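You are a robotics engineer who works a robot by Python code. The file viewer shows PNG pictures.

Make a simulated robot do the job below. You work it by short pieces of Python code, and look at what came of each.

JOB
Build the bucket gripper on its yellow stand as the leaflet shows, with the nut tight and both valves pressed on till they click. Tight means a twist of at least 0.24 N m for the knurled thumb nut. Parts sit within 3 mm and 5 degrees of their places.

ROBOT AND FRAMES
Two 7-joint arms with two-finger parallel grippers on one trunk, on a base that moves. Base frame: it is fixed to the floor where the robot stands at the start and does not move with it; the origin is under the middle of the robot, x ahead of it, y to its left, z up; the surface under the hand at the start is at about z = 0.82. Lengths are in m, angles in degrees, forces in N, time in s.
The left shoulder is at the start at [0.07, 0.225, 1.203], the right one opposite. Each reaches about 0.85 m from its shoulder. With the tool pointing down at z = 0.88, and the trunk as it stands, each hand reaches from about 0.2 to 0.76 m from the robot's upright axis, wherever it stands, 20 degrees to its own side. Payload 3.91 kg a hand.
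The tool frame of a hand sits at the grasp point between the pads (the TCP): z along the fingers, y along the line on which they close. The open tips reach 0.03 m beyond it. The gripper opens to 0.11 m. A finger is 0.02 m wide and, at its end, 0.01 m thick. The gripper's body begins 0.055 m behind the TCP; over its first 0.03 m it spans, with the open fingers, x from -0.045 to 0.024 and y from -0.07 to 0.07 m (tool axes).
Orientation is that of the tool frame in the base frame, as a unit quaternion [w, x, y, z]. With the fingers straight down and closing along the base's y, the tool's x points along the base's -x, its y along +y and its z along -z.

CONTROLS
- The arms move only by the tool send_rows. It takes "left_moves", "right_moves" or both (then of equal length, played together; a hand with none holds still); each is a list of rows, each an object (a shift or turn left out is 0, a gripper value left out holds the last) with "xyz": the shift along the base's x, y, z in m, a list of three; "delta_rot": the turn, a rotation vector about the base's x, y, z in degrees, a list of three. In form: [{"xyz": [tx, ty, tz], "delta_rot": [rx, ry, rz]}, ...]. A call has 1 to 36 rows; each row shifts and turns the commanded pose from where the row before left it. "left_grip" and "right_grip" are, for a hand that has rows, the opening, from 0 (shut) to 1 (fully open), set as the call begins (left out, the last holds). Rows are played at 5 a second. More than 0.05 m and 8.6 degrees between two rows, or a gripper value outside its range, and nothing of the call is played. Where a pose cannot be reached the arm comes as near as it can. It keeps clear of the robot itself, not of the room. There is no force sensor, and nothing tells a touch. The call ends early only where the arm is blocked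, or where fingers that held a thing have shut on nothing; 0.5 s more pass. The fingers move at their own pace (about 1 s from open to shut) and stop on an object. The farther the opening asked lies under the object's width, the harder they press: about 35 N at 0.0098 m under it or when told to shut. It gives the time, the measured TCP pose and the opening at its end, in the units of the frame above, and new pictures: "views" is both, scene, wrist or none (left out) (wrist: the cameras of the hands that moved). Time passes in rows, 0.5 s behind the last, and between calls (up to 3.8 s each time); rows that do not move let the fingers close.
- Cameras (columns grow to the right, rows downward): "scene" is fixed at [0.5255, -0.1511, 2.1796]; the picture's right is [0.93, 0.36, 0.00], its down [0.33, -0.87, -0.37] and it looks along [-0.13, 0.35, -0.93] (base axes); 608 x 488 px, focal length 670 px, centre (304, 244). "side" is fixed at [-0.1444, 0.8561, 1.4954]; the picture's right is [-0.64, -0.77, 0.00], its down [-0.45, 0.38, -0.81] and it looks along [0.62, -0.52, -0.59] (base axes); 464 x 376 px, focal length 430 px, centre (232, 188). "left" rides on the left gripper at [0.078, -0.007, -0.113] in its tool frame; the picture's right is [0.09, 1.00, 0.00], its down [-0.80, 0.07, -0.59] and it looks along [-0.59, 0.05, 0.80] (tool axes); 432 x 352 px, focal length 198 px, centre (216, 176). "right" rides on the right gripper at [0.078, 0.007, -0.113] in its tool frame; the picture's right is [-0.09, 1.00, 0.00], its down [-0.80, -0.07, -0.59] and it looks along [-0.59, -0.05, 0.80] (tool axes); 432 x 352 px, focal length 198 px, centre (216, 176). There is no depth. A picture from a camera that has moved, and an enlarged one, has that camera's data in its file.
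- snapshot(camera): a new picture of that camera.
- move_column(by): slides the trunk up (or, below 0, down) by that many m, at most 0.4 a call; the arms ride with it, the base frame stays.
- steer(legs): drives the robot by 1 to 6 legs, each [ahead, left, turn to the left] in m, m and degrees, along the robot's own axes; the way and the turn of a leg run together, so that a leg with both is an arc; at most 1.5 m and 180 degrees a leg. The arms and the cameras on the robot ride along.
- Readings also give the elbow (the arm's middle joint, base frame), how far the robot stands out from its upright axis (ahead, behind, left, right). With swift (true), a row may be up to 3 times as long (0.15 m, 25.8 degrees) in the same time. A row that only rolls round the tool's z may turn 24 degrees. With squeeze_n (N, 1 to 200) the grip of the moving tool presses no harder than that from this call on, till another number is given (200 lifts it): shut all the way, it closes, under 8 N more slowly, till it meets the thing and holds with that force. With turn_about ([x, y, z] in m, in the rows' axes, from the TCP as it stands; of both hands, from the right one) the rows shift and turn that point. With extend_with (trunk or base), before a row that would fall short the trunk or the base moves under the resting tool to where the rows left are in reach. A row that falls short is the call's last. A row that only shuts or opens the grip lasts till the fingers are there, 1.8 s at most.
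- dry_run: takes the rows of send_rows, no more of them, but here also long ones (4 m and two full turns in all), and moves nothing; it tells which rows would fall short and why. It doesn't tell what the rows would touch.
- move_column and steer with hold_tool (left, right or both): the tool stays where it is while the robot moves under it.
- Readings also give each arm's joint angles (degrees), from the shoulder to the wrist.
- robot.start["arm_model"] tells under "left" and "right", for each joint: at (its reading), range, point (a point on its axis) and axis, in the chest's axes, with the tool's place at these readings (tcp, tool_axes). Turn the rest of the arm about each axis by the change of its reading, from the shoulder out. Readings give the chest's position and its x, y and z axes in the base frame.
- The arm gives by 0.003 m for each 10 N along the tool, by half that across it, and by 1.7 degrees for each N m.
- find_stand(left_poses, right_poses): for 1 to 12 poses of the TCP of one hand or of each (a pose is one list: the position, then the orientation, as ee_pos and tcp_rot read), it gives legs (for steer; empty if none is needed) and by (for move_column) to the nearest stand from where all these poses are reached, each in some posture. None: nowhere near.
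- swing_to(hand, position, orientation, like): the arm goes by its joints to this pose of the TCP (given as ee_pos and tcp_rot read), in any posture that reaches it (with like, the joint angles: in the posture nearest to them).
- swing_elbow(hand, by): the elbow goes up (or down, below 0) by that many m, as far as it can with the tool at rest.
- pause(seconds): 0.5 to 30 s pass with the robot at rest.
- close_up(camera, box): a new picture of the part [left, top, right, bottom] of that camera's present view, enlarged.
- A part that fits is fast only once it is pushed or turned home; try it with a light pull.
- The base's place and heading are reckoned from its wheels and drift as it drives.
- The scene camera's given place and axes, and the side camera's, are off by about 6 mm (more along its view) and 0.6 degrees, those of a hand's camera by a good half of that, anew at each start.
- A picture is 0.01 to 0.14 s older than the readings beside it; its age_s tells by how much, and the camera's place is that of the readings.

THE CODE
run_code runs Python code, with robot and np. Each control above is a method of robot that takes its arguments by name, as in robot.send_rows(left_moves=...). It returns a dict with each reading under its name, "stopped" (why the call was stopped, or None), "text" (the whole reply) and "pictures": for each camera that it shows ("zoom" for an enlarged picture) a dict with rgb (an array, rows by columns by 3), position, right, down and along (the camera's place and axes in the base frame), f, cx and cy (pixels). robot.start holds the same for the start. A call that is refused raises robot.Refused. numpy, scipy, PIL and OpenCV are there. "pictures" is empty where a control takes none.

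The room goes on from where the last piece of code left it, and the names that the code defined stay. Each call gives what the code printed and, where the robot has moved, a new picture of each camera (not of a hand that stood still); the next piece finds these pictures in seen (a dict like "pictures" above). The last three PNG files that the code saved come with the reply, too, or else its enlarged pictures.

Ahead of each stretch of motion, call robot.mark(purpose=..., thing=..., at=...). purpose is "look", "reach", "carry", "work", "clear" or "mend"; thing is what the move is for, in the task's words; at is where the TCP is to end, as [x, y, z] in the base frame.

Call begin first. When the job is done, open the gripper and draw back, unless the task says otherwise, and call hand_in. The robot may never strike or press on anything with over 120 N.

Request:
begin()

```text
The code runs in /workdir/runs/start0.
t: 0.0
left_ee_pos: [0.3734, 0.3923, 1.2266]
left_tcp_rot: [0.001, 0.0, 1.0, -0.001]
left_opening: 0.1099
left_joint angles: [4.8, 146.6, 7.3, 104.0, -83.9, 57.5, 108.9]
left_elbow: [0.0707, 0.3878, 1.4559]
right_ee_pos: [0.4346, 0.0892, 1.1438]
right_tcp_rot: [0.0, 0.0, 1.0, -0.001]
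right_opening: 0.11
right_joint angles: [147.4, -7.8, -121.6, 85.7, -51.6, 59.2, -171.9]
right_elbow: [0.2372, -0.1674, 1.4473]
trunk travel left (down, up): [-0.698, 0.242]
robot x, y, heading: [0.0013, 0.0002, 0.1]
stands out: [0.48, 0.265, 0.464, 0.285]
chest position: [0.0039, 0.0035, 1.2024]
chest axes: [[1.0, 0.0, -0.0031], [0.0, 1.0, -0.002], [0.0031, 0.002, 1.0]]
at 0 s; pictures: scene, right, left, side
```

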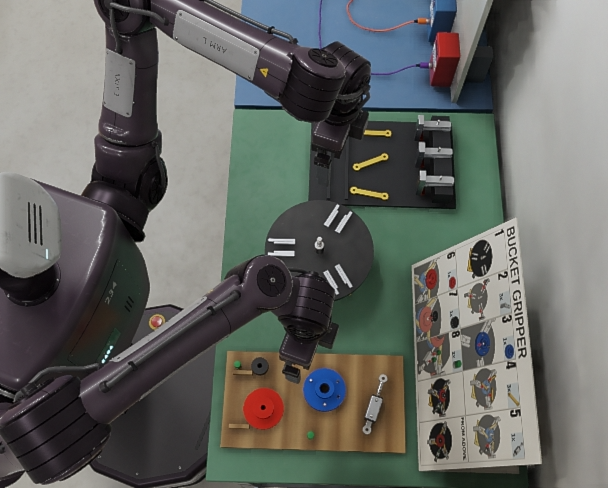

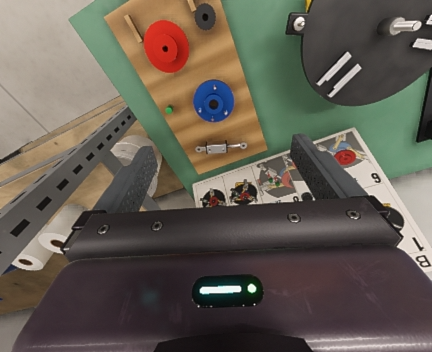

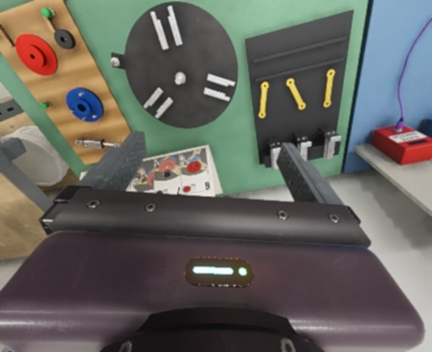

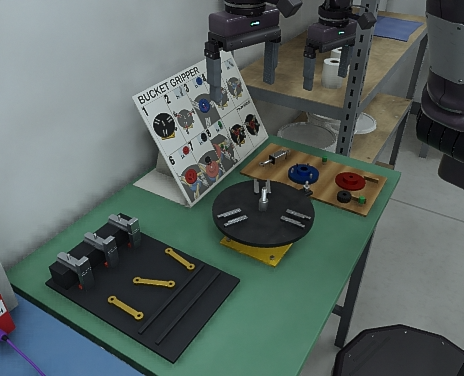

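```python
from PIL import Image
import cv2
def save(p,name,rot=0,scale=1):
    im=Image.fromarray(p['rgb'] if isinstance(p,dict) else p)
    if rot: im=im.rotate(rot,expand=True)
    if scale!=1: im=im.resize((int(im.width*scale),int(im.height*scale)),Image.LANCZOS)
    im.save(name)
print(robot.start.keys())
print(robot.start['arm_model'])
r=robot.close_up(camera='scene',box=[400,210,560,480])
z=r['pictures']['zoom']; print({k:(v if k!='rgb' else v.shape) for k,v in z.items()}); print(r['text'])
save(z,'a.png',90,2)
r=robot.close_up(camera='side',box=[125,50,285,215])
z=r['pictures']['zoom']; print(z['rgb'].shape)
save(z,'b.png',0,2)
```

```text
dict_keys(['stopped', 'text', 't', 'left_ee_pos', 'left_tcp_rot', 'left_opening', 'left_joint angles', 'left_elbow', 'right_ee_pos', 'right_tcp_rot', 'right_opening', 'right_joint angles', 'right_elbow', 'trunk travel left (down, up)', 'robot x, y, heading', 'stands out', 'chest position', 'chest axes', 'pictures', 'arm_model'])
{'left': {'at': [4.81, 146.64, 7.34, 104.01, -83.87, 57.53, 108.89], 'range': [[-66.0, 170.0], [-23.0, 147.0], [-147.0, 147.0], [2.0, 144.0], [-84.0, 84.0], [-115.0, 115.0], [-172.0, 172.0]], 'point': [[0.0663, 0.1526, 0.0007], [0.0663, 0.2226, 0.0008], [0.0597, 0.272, 0.0758], [0.0641, 0.385, 0.2539], [0.344, 0.3277, 0.2565], [0.3648, 0.3876, 0.2165], [0.3652, 0.3878, 0.1615]], 'axis': [[0.0, -1.0, -0.002], [0.9962, -0.0002, 0.087], [0.0727, -0.5483, -0.8331], [0.1747, 0.8294, -0.5306], [-0.1673, -0.5061, -0.8461], [-0.9461, 0.3237, -0.0066], [-0.0077, -0.0023, 1.0]], 'slides': [False, False, False, False, False, False, False], 'tcp': [0.3662, 0.3881, 0.0265], 'tool_axes': [[-1.0, 0.0, -0.0077], [0.0, 1.0, 0.0023], [0.0077, 0.0023, -1.0]]}, 'right': {'at': [147.37, -7.77, -121.58, 85.72, -51.64, 59.23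, -171.89], 'range': [[-66.0, 170.0], [-23.0, 147.0], [-147.0, 147.0], [2.0, 144.0], [-84.0, 84.0], [-115.0, 115.0], [-172.0, 172.0]], 'point': [[0.0663, -0.1574, 0.0001], [0.0663, -0.2274, 0.0], [0.1141, -0.2153, 0.0752], [0.2334, -0.1704, 0.2433], [0.3627, 0.074, 0.1713], [0.4267, 0.0832, 0.1333], [0.427, 0.0833, 0.0783]], 'axis': [[0.0, -1.0, -0.002], [0.8438, 0.0011, -0.5366], [0.5317, 0.1335, 0.8363], [-0.7569, 0.518, 0.3985], [0.5019, 0.0701, 0.8621], [-0.1414, 0.99, 0.0018], [0.0054, 0.0026, -1.0]], 'slides': [False, False, False, False, False, False, False], 'tcp': [0.4277, 0.0837, -0.0567], 'tool_axes': [[-1.0, -0.0002, -0.0054], [-0.0003, 1.0, 0.0026], [0.0054, 0.0026, -1.0]]}}
{'position': array([ 0.5255, -0.1511,  2.1796]), 'right': array([0.9347, 0.3555, 0.    ]), 'down': array([ 0.3298, -0.8671, -0.3734]), 'along': array([-0.1327,  0.349 , -0.9277]), 'f': 1211.7, 'cx': 58.5, 'cy': 61.5, 'age_s': 0.05, 'rgb': (488, 608, 3)}
1.81 times; it has an f, cx and cy of its own
(376, 464, 3)
at 0 s; pictures: a.png, b.png
```

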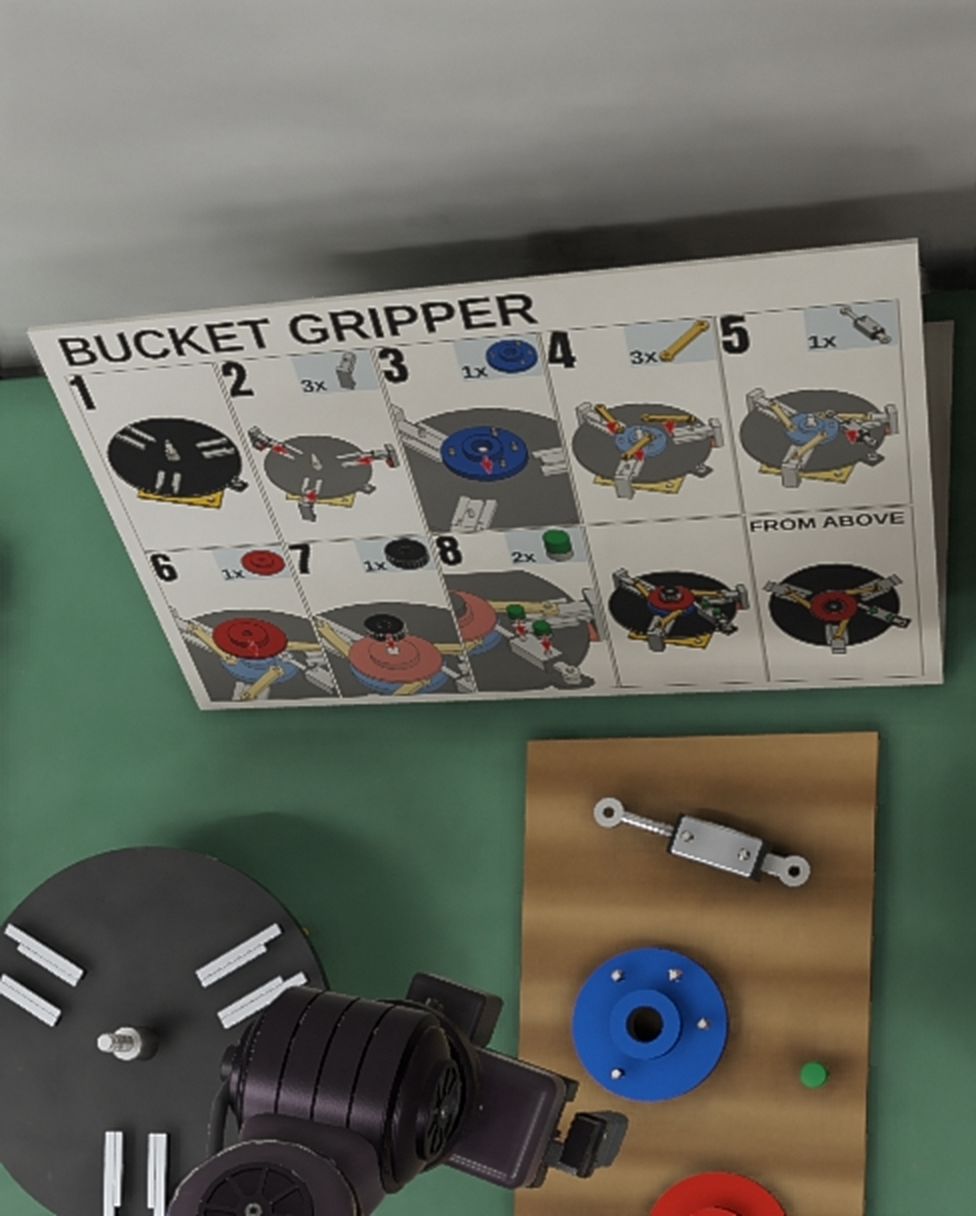

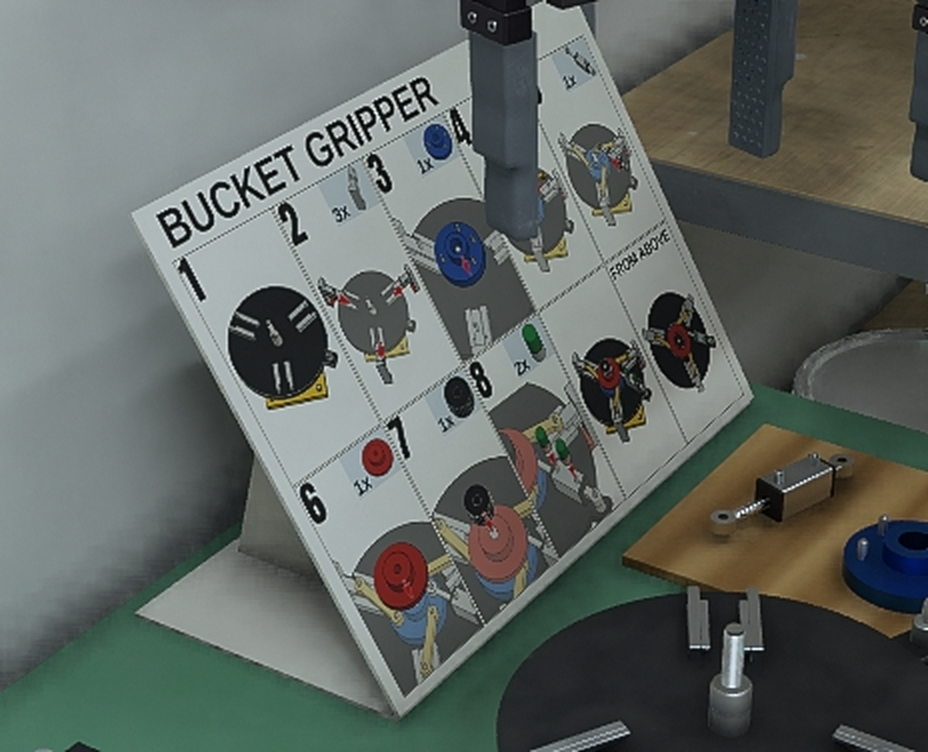

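```python
def zoom(cam,cx,cy,k=6):
    W,H={'scene':(608,488),'side':(464,376),'left':(432,352),'right':(432,352)}[cam]
    w,h=W/k,H/k
    l=min(max(cx-w/2,0),W-w); t=min(max(cy-h/2,0),H-h)
    return robot.close_up(camera=cam,box=[l,t,l+w,t+h])['pictures']['zoom']
def ray(p,u,v):
    d=np.array(p['along'])+np.array(p['right'])*(u-p['cx'])/p['f']+np.array(p['down'])*(v-p['cy'])/p['f']
    return np.array(p['position']),d/np.linalg.norm(d)
def proj(p,X):
    d=np.array(X)-p['position']
    z=d@p['along']
    return np.stack([p['cx']+p['f']*(d@p['right'])/z,p['cy']+p['f']*(d@p['down'])/z],-1)
def onz(p,u,v,z):
    o,d=ray(p,u,v); return o+d*(z-o[2])/d[2]
def tri(obs):
    A=np.zeros((3,3));b=np.zeros(3)
    for p,u,v in obs:
        o,d=ray(p,u,v);M=np.eye(3)-np.outer(d,d);A+=M;b+=M@o
    X=np.linalg.solve(A,b)
    res=[np.linalg.norm(np.cross(X-ray(p,u,v)[0],ray(p,u,v)[1])) for p,u,v in obs]
    return X,res
S0=robot.start['pictures']
def mosaic(cam,box,k=6):
    # big virtual picture of k times
    W,H={'scene':(608,488),'side':(464,376),'left':(432,352),'right':(432,352)}[cam]
    base=robot.snapshot(camera=cam)['pictures'][cam]
    l,t,rr,b=box
    out=np.zeros((int((b-t)*k),int((rr-l)*k),3),np.uint8)
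    w,h=W/k,H/k
    P=dict(base); P['f']=base['f']*k; P['cx']=(base['cx']-l)*k; P['cy']=(base['cy']-t)*k
    nx=int(np.ceil((rr-l)/(w*0.95))); ny=int(np.ceil((b-t)/(h*0.95)))
    for i in range(nx):
        for j in range(ny):
            z=zoom(cam,l+w*0.95*(i+.5),t+h*0.95*(j+.5),k)
            s=P['f']/z['f']
            M=np.array([[s,0,P['cx']-s*z['cx']],[0,s,P['cy']-s*z['cy']]])
            im=cv2.warpAffine(z['rgb'],M,(out.shape[1],out.shape[0]),flags=cv2.INTER_LINEAR,borderMode=cv2.BORDER_REPLICATE)
            m=cv2.warpAffine(np.ones(z['rgb'].shape[:2],np.uint8),M,(out.shape[1],out.shape[0]),flags=cv2.INTER_NEAREST)
            out[m>0]=im[m>0]
    P['rgb']=out
    return P
L=mosaic('scene',[400,210,550,480])
save(L,'a.png',90)
print(L['rgb'].shape)
```

```text
(1620, 900, 3)
at 0 s; pictures: a.png
```

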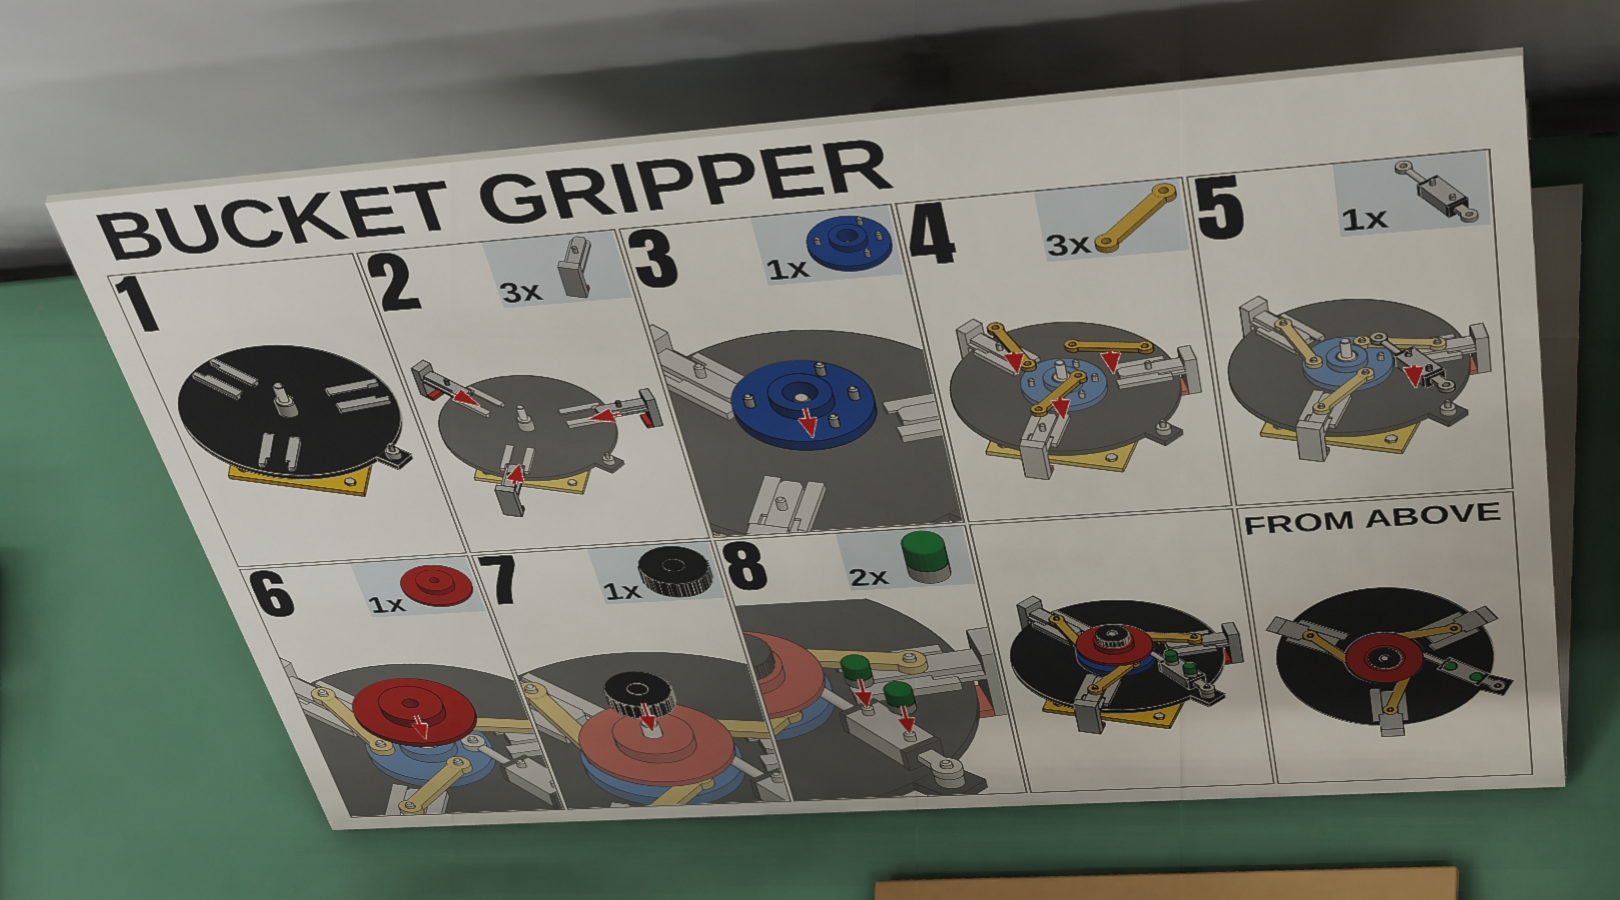

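```python
im=np.array(Image.fromarray(L['rgb']).rotate(90,expand=True))
src=np.float32([[108,276],[1490,149],[1533,774],[350,817]])
# aspect from from-above circle
W_,H_=3000,1700
Hm=cv2.getPerspectiveTransform(src,np.float32([[0,0],[W_,0],[W_,H_],[0,H_]]))
LR=cv2.warpPerspective(im,Hm,(W_,H_),flags=cv2.INTER_CUBIC)
save(LR[:850,:1800],'a.png');save(LR[:850,1800:],'b.png',0,1.5);save(LR[850:,1800:],'c.png',0,1.5)
```

```text
at 0 s; pictures: a.png, b.png, c.png
```

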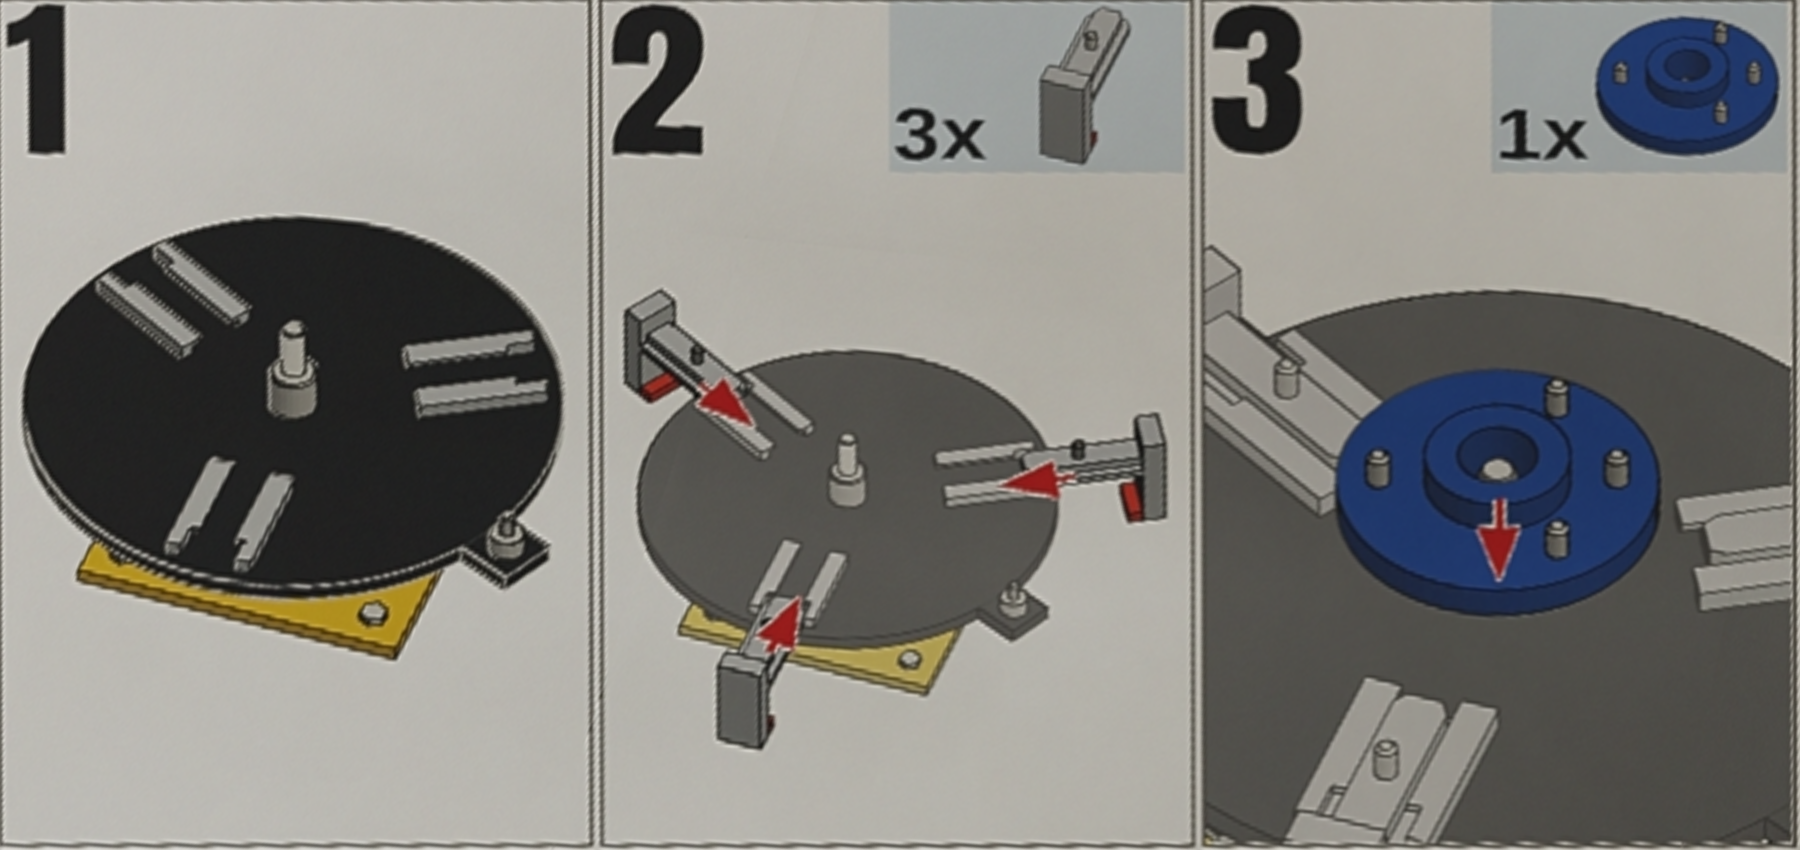

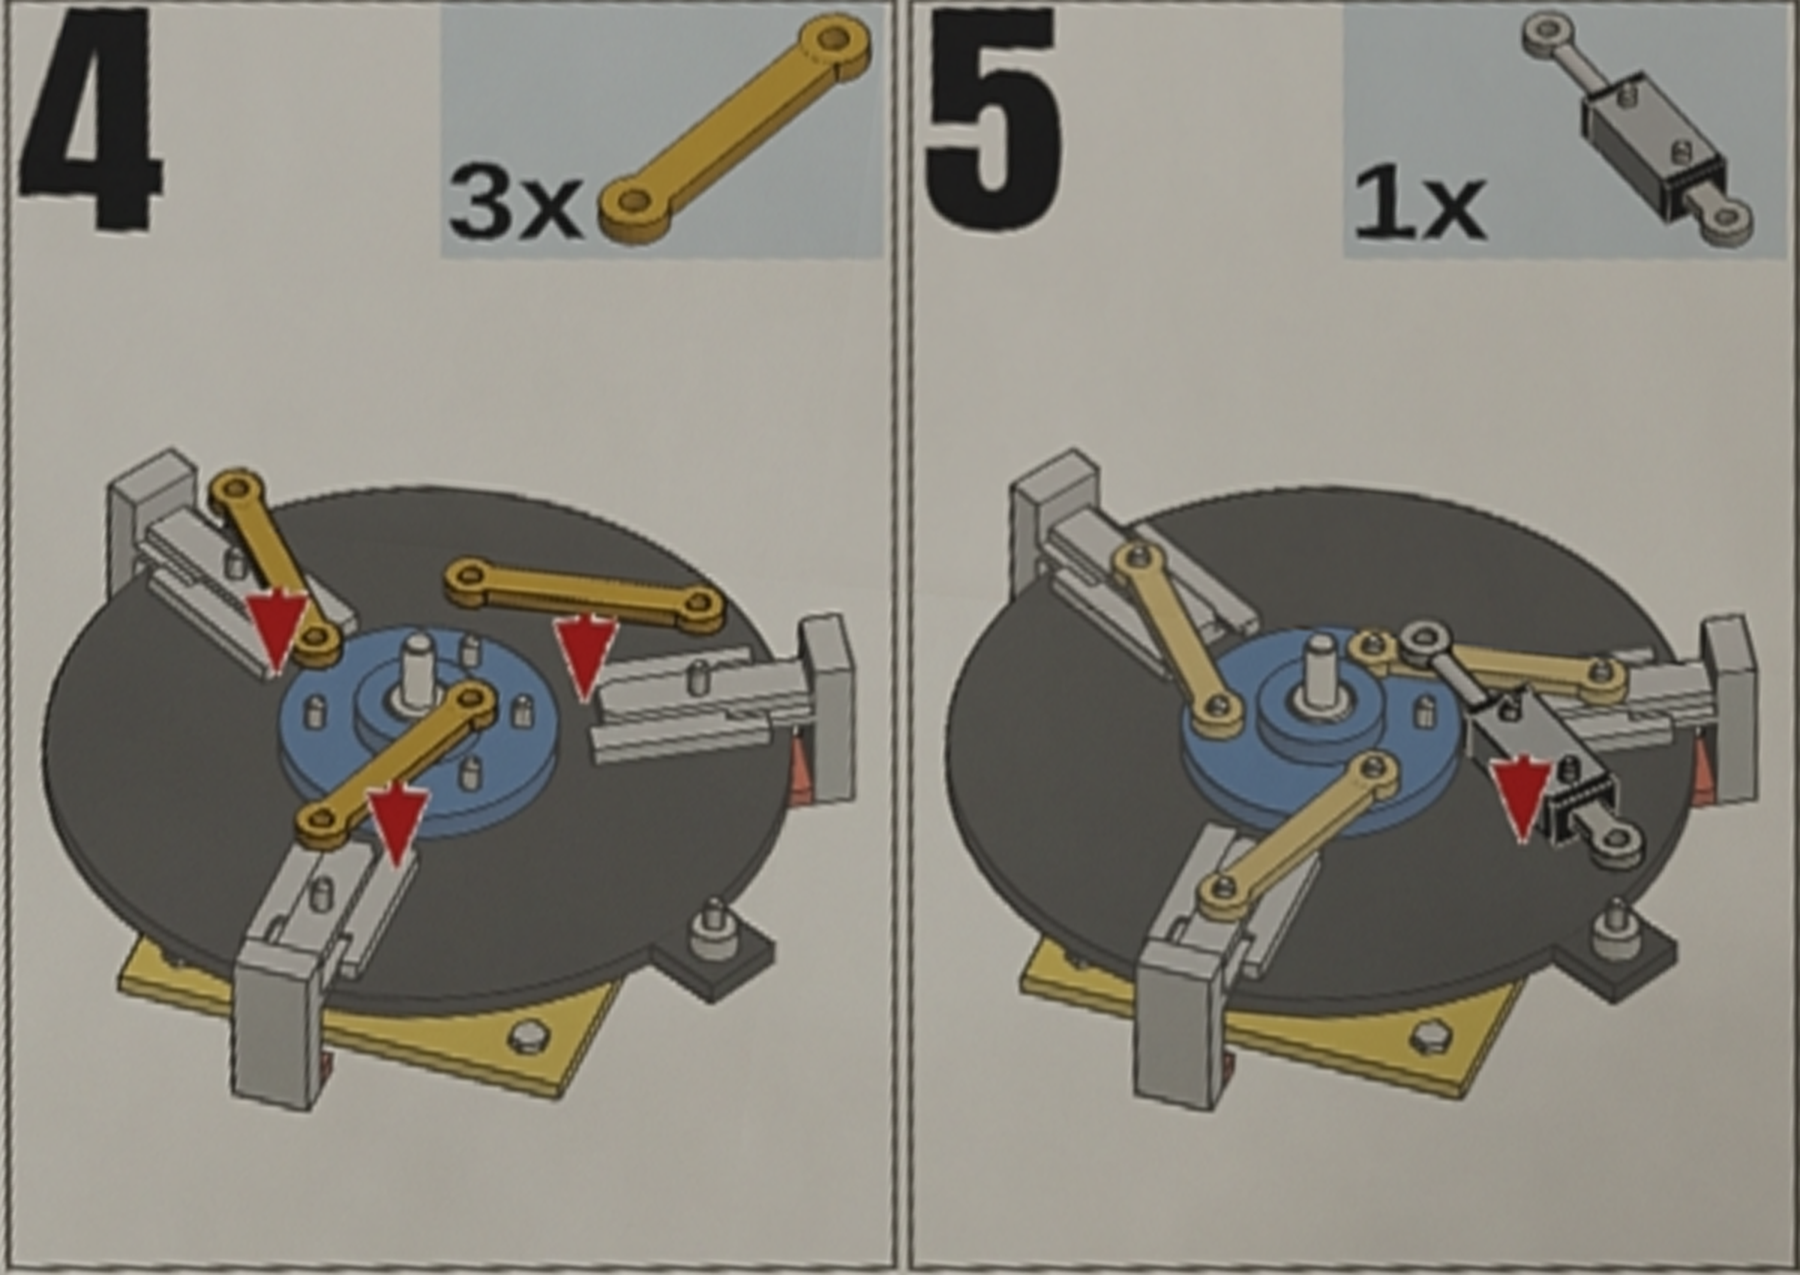

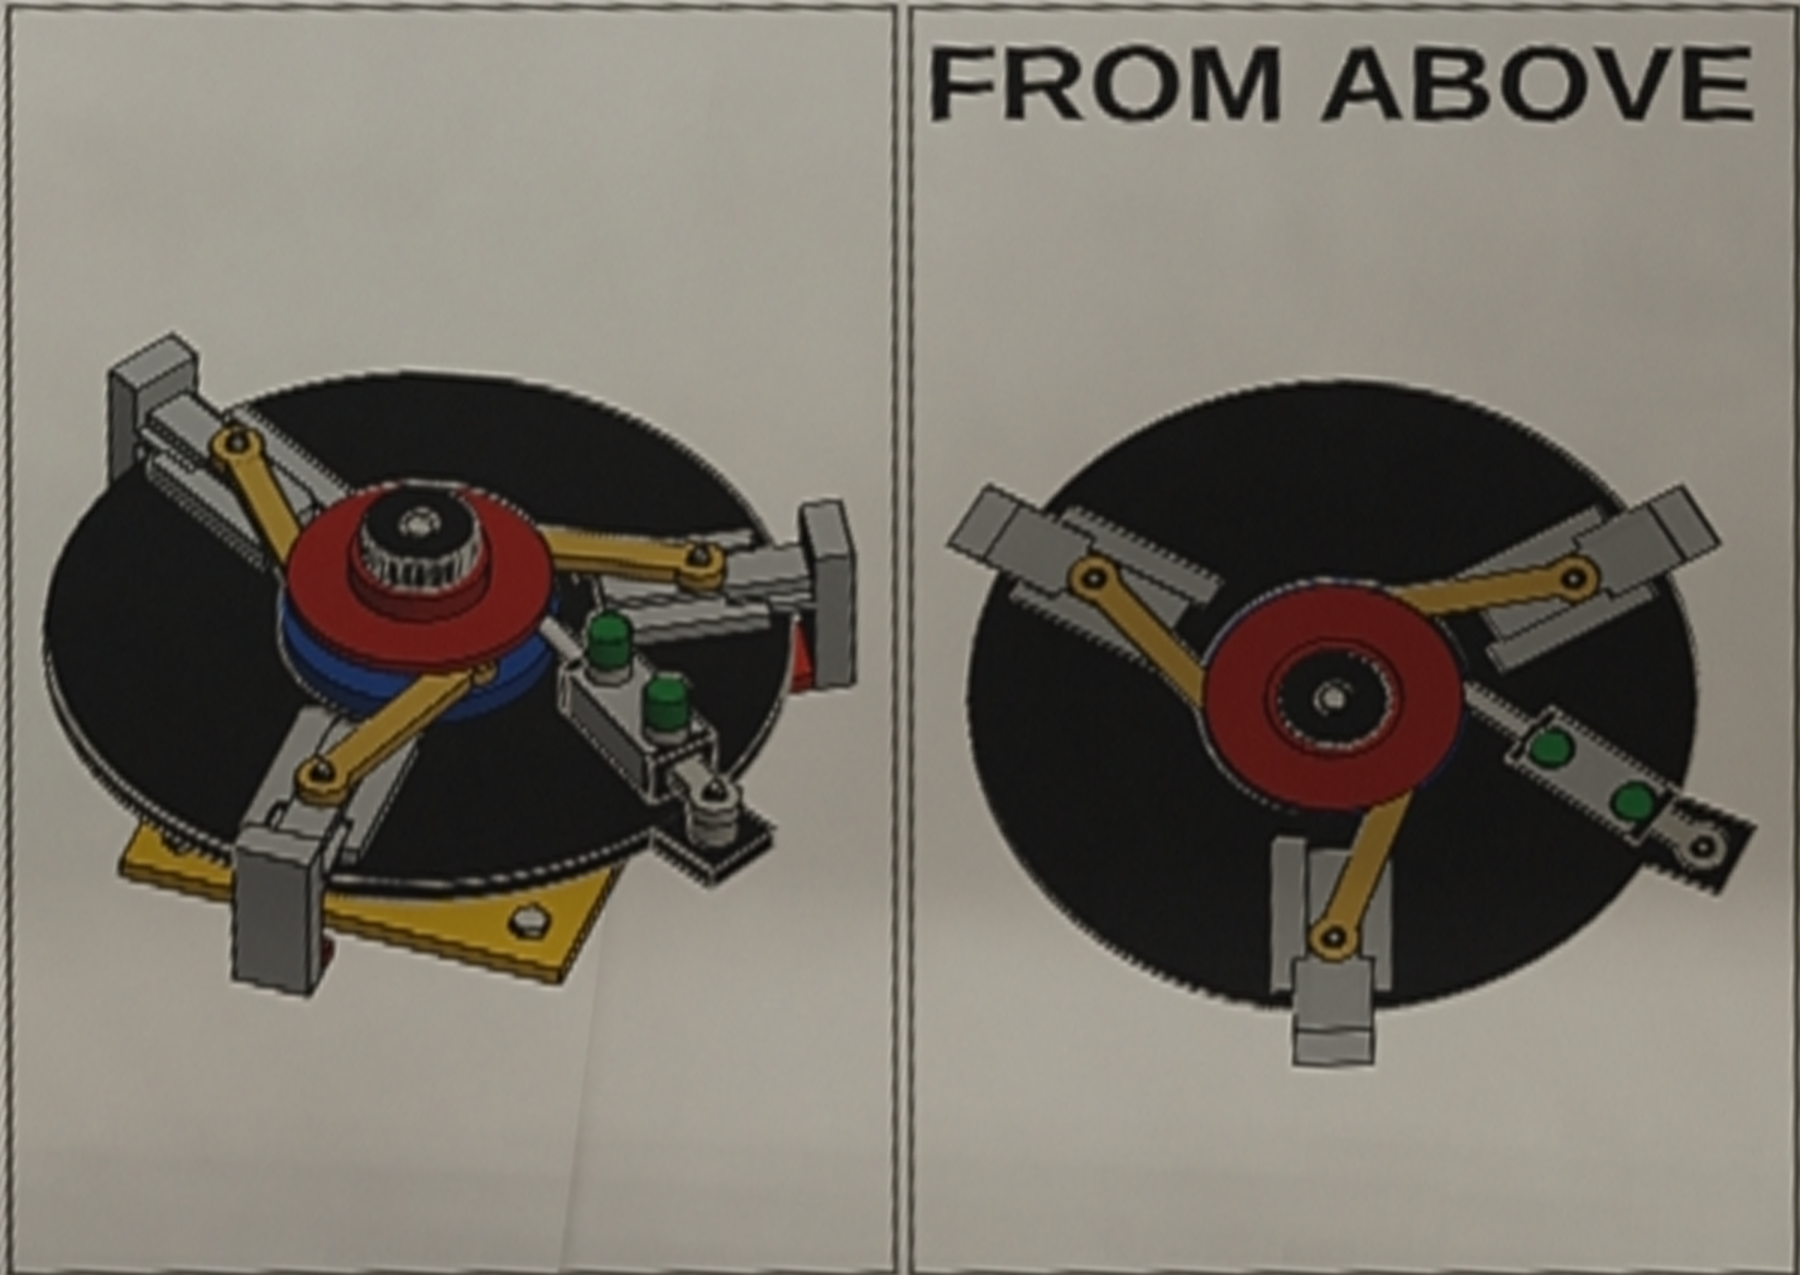

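```python
A1=mosaic('scene',[255,190,385,310]);save(A1,'a.png',0,1.5)
A2=mosaic('scene',[300,105,470,220]);save(A2,'b.png',0,1.5)
A3=mosaic('scene',[215,340,415,460]);save(A3,'c.png',0,1.3)
```

```text
at 0 s; pictures: a.png, b.png, c.png
```

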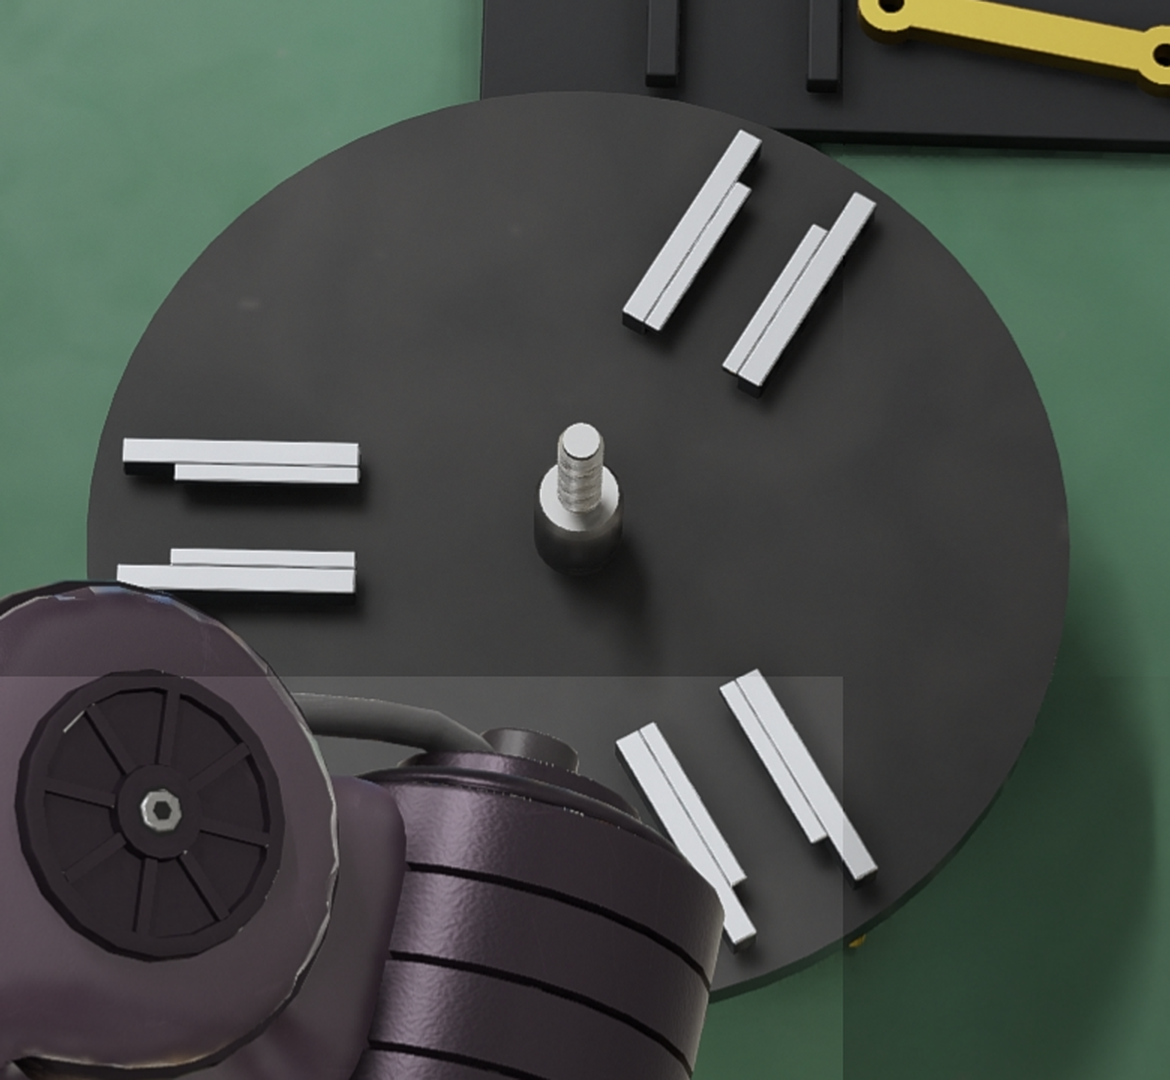

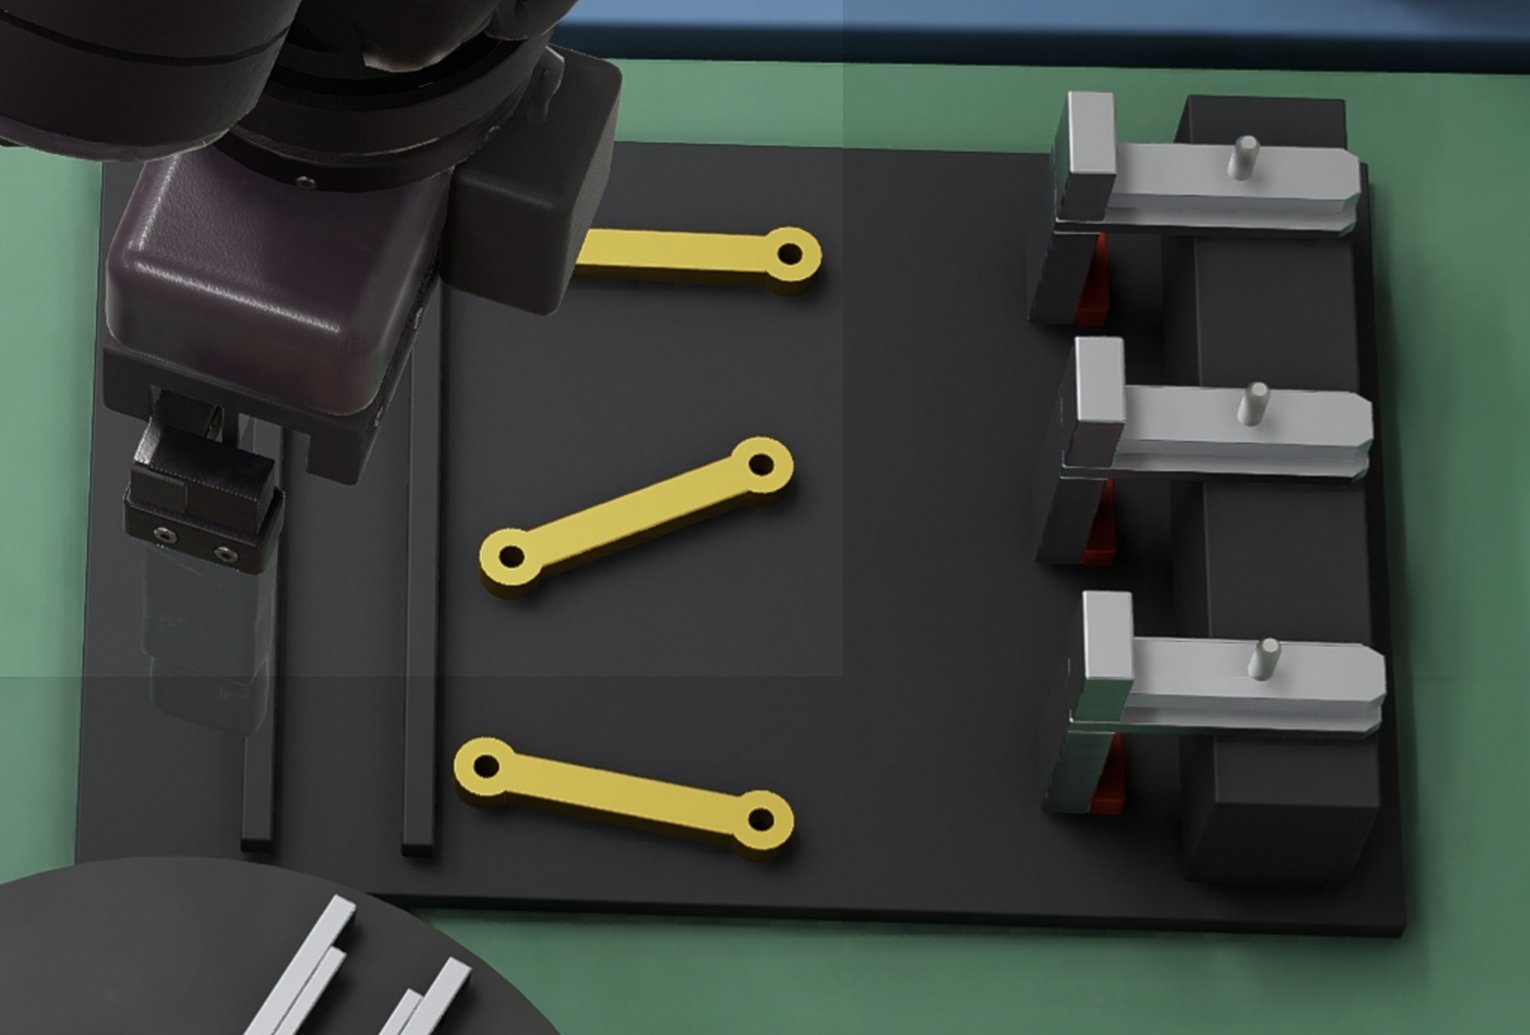

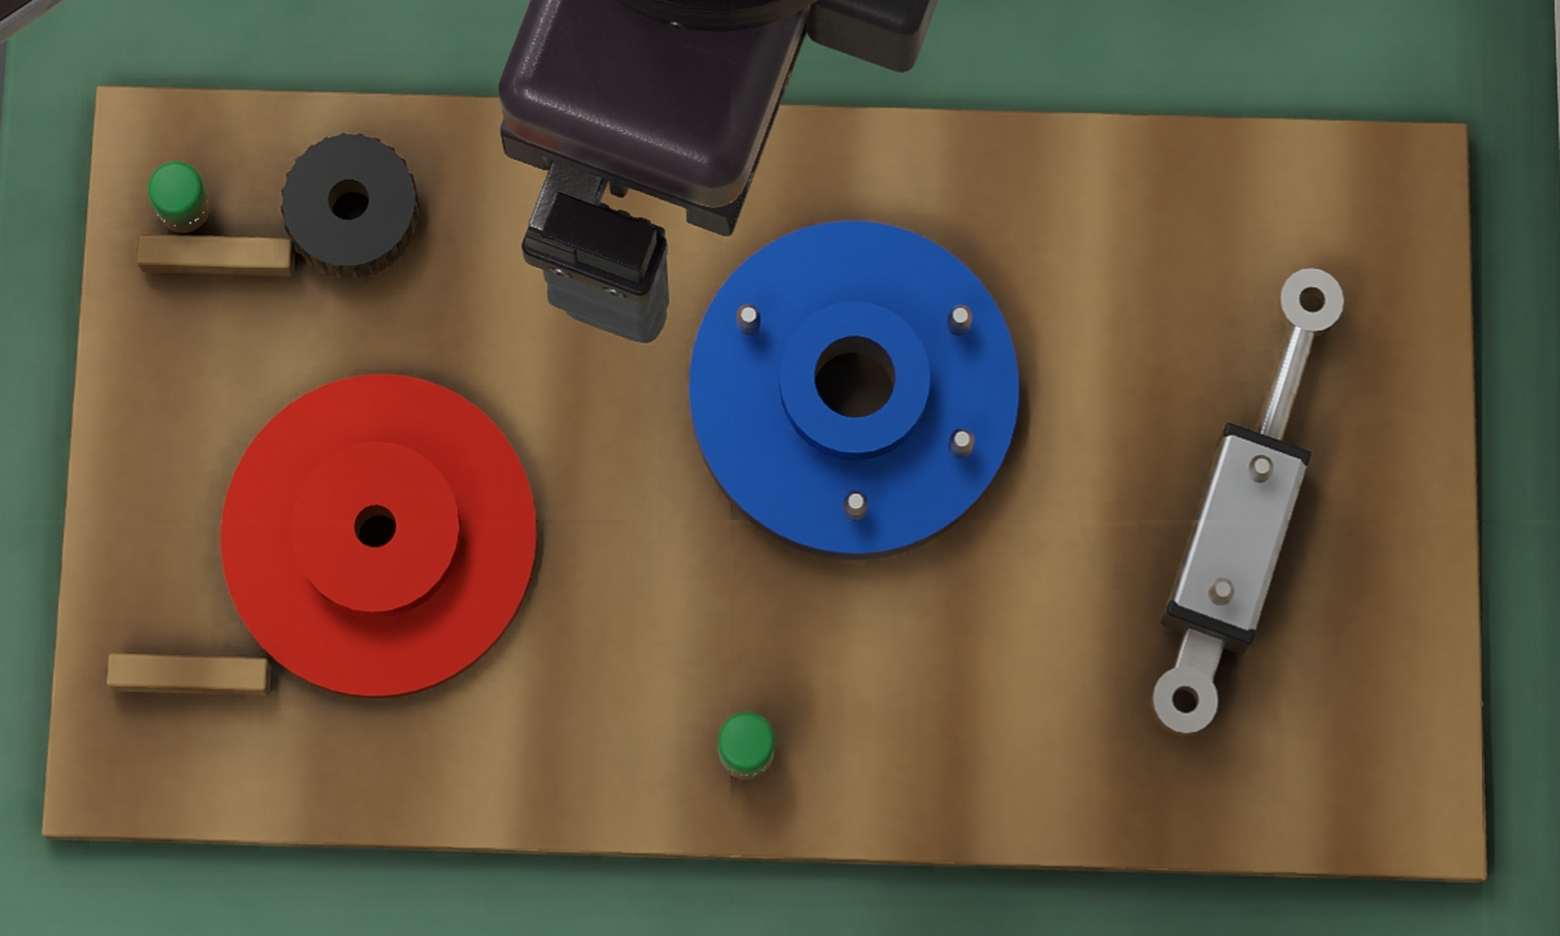

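```python
B1=mosaic('side',[200,165,330,275]);save(B1,'a.png',0,2)
B2=mosaic('side',[40,200,245,365]);save(B2,'b.png',0,1.3)
B3=mosaic('side',[235,135,395,220]);save(B3,'c.png',0,1.6)
```

```text
at 0 s; pictures: a.png, b.png, c.png
```

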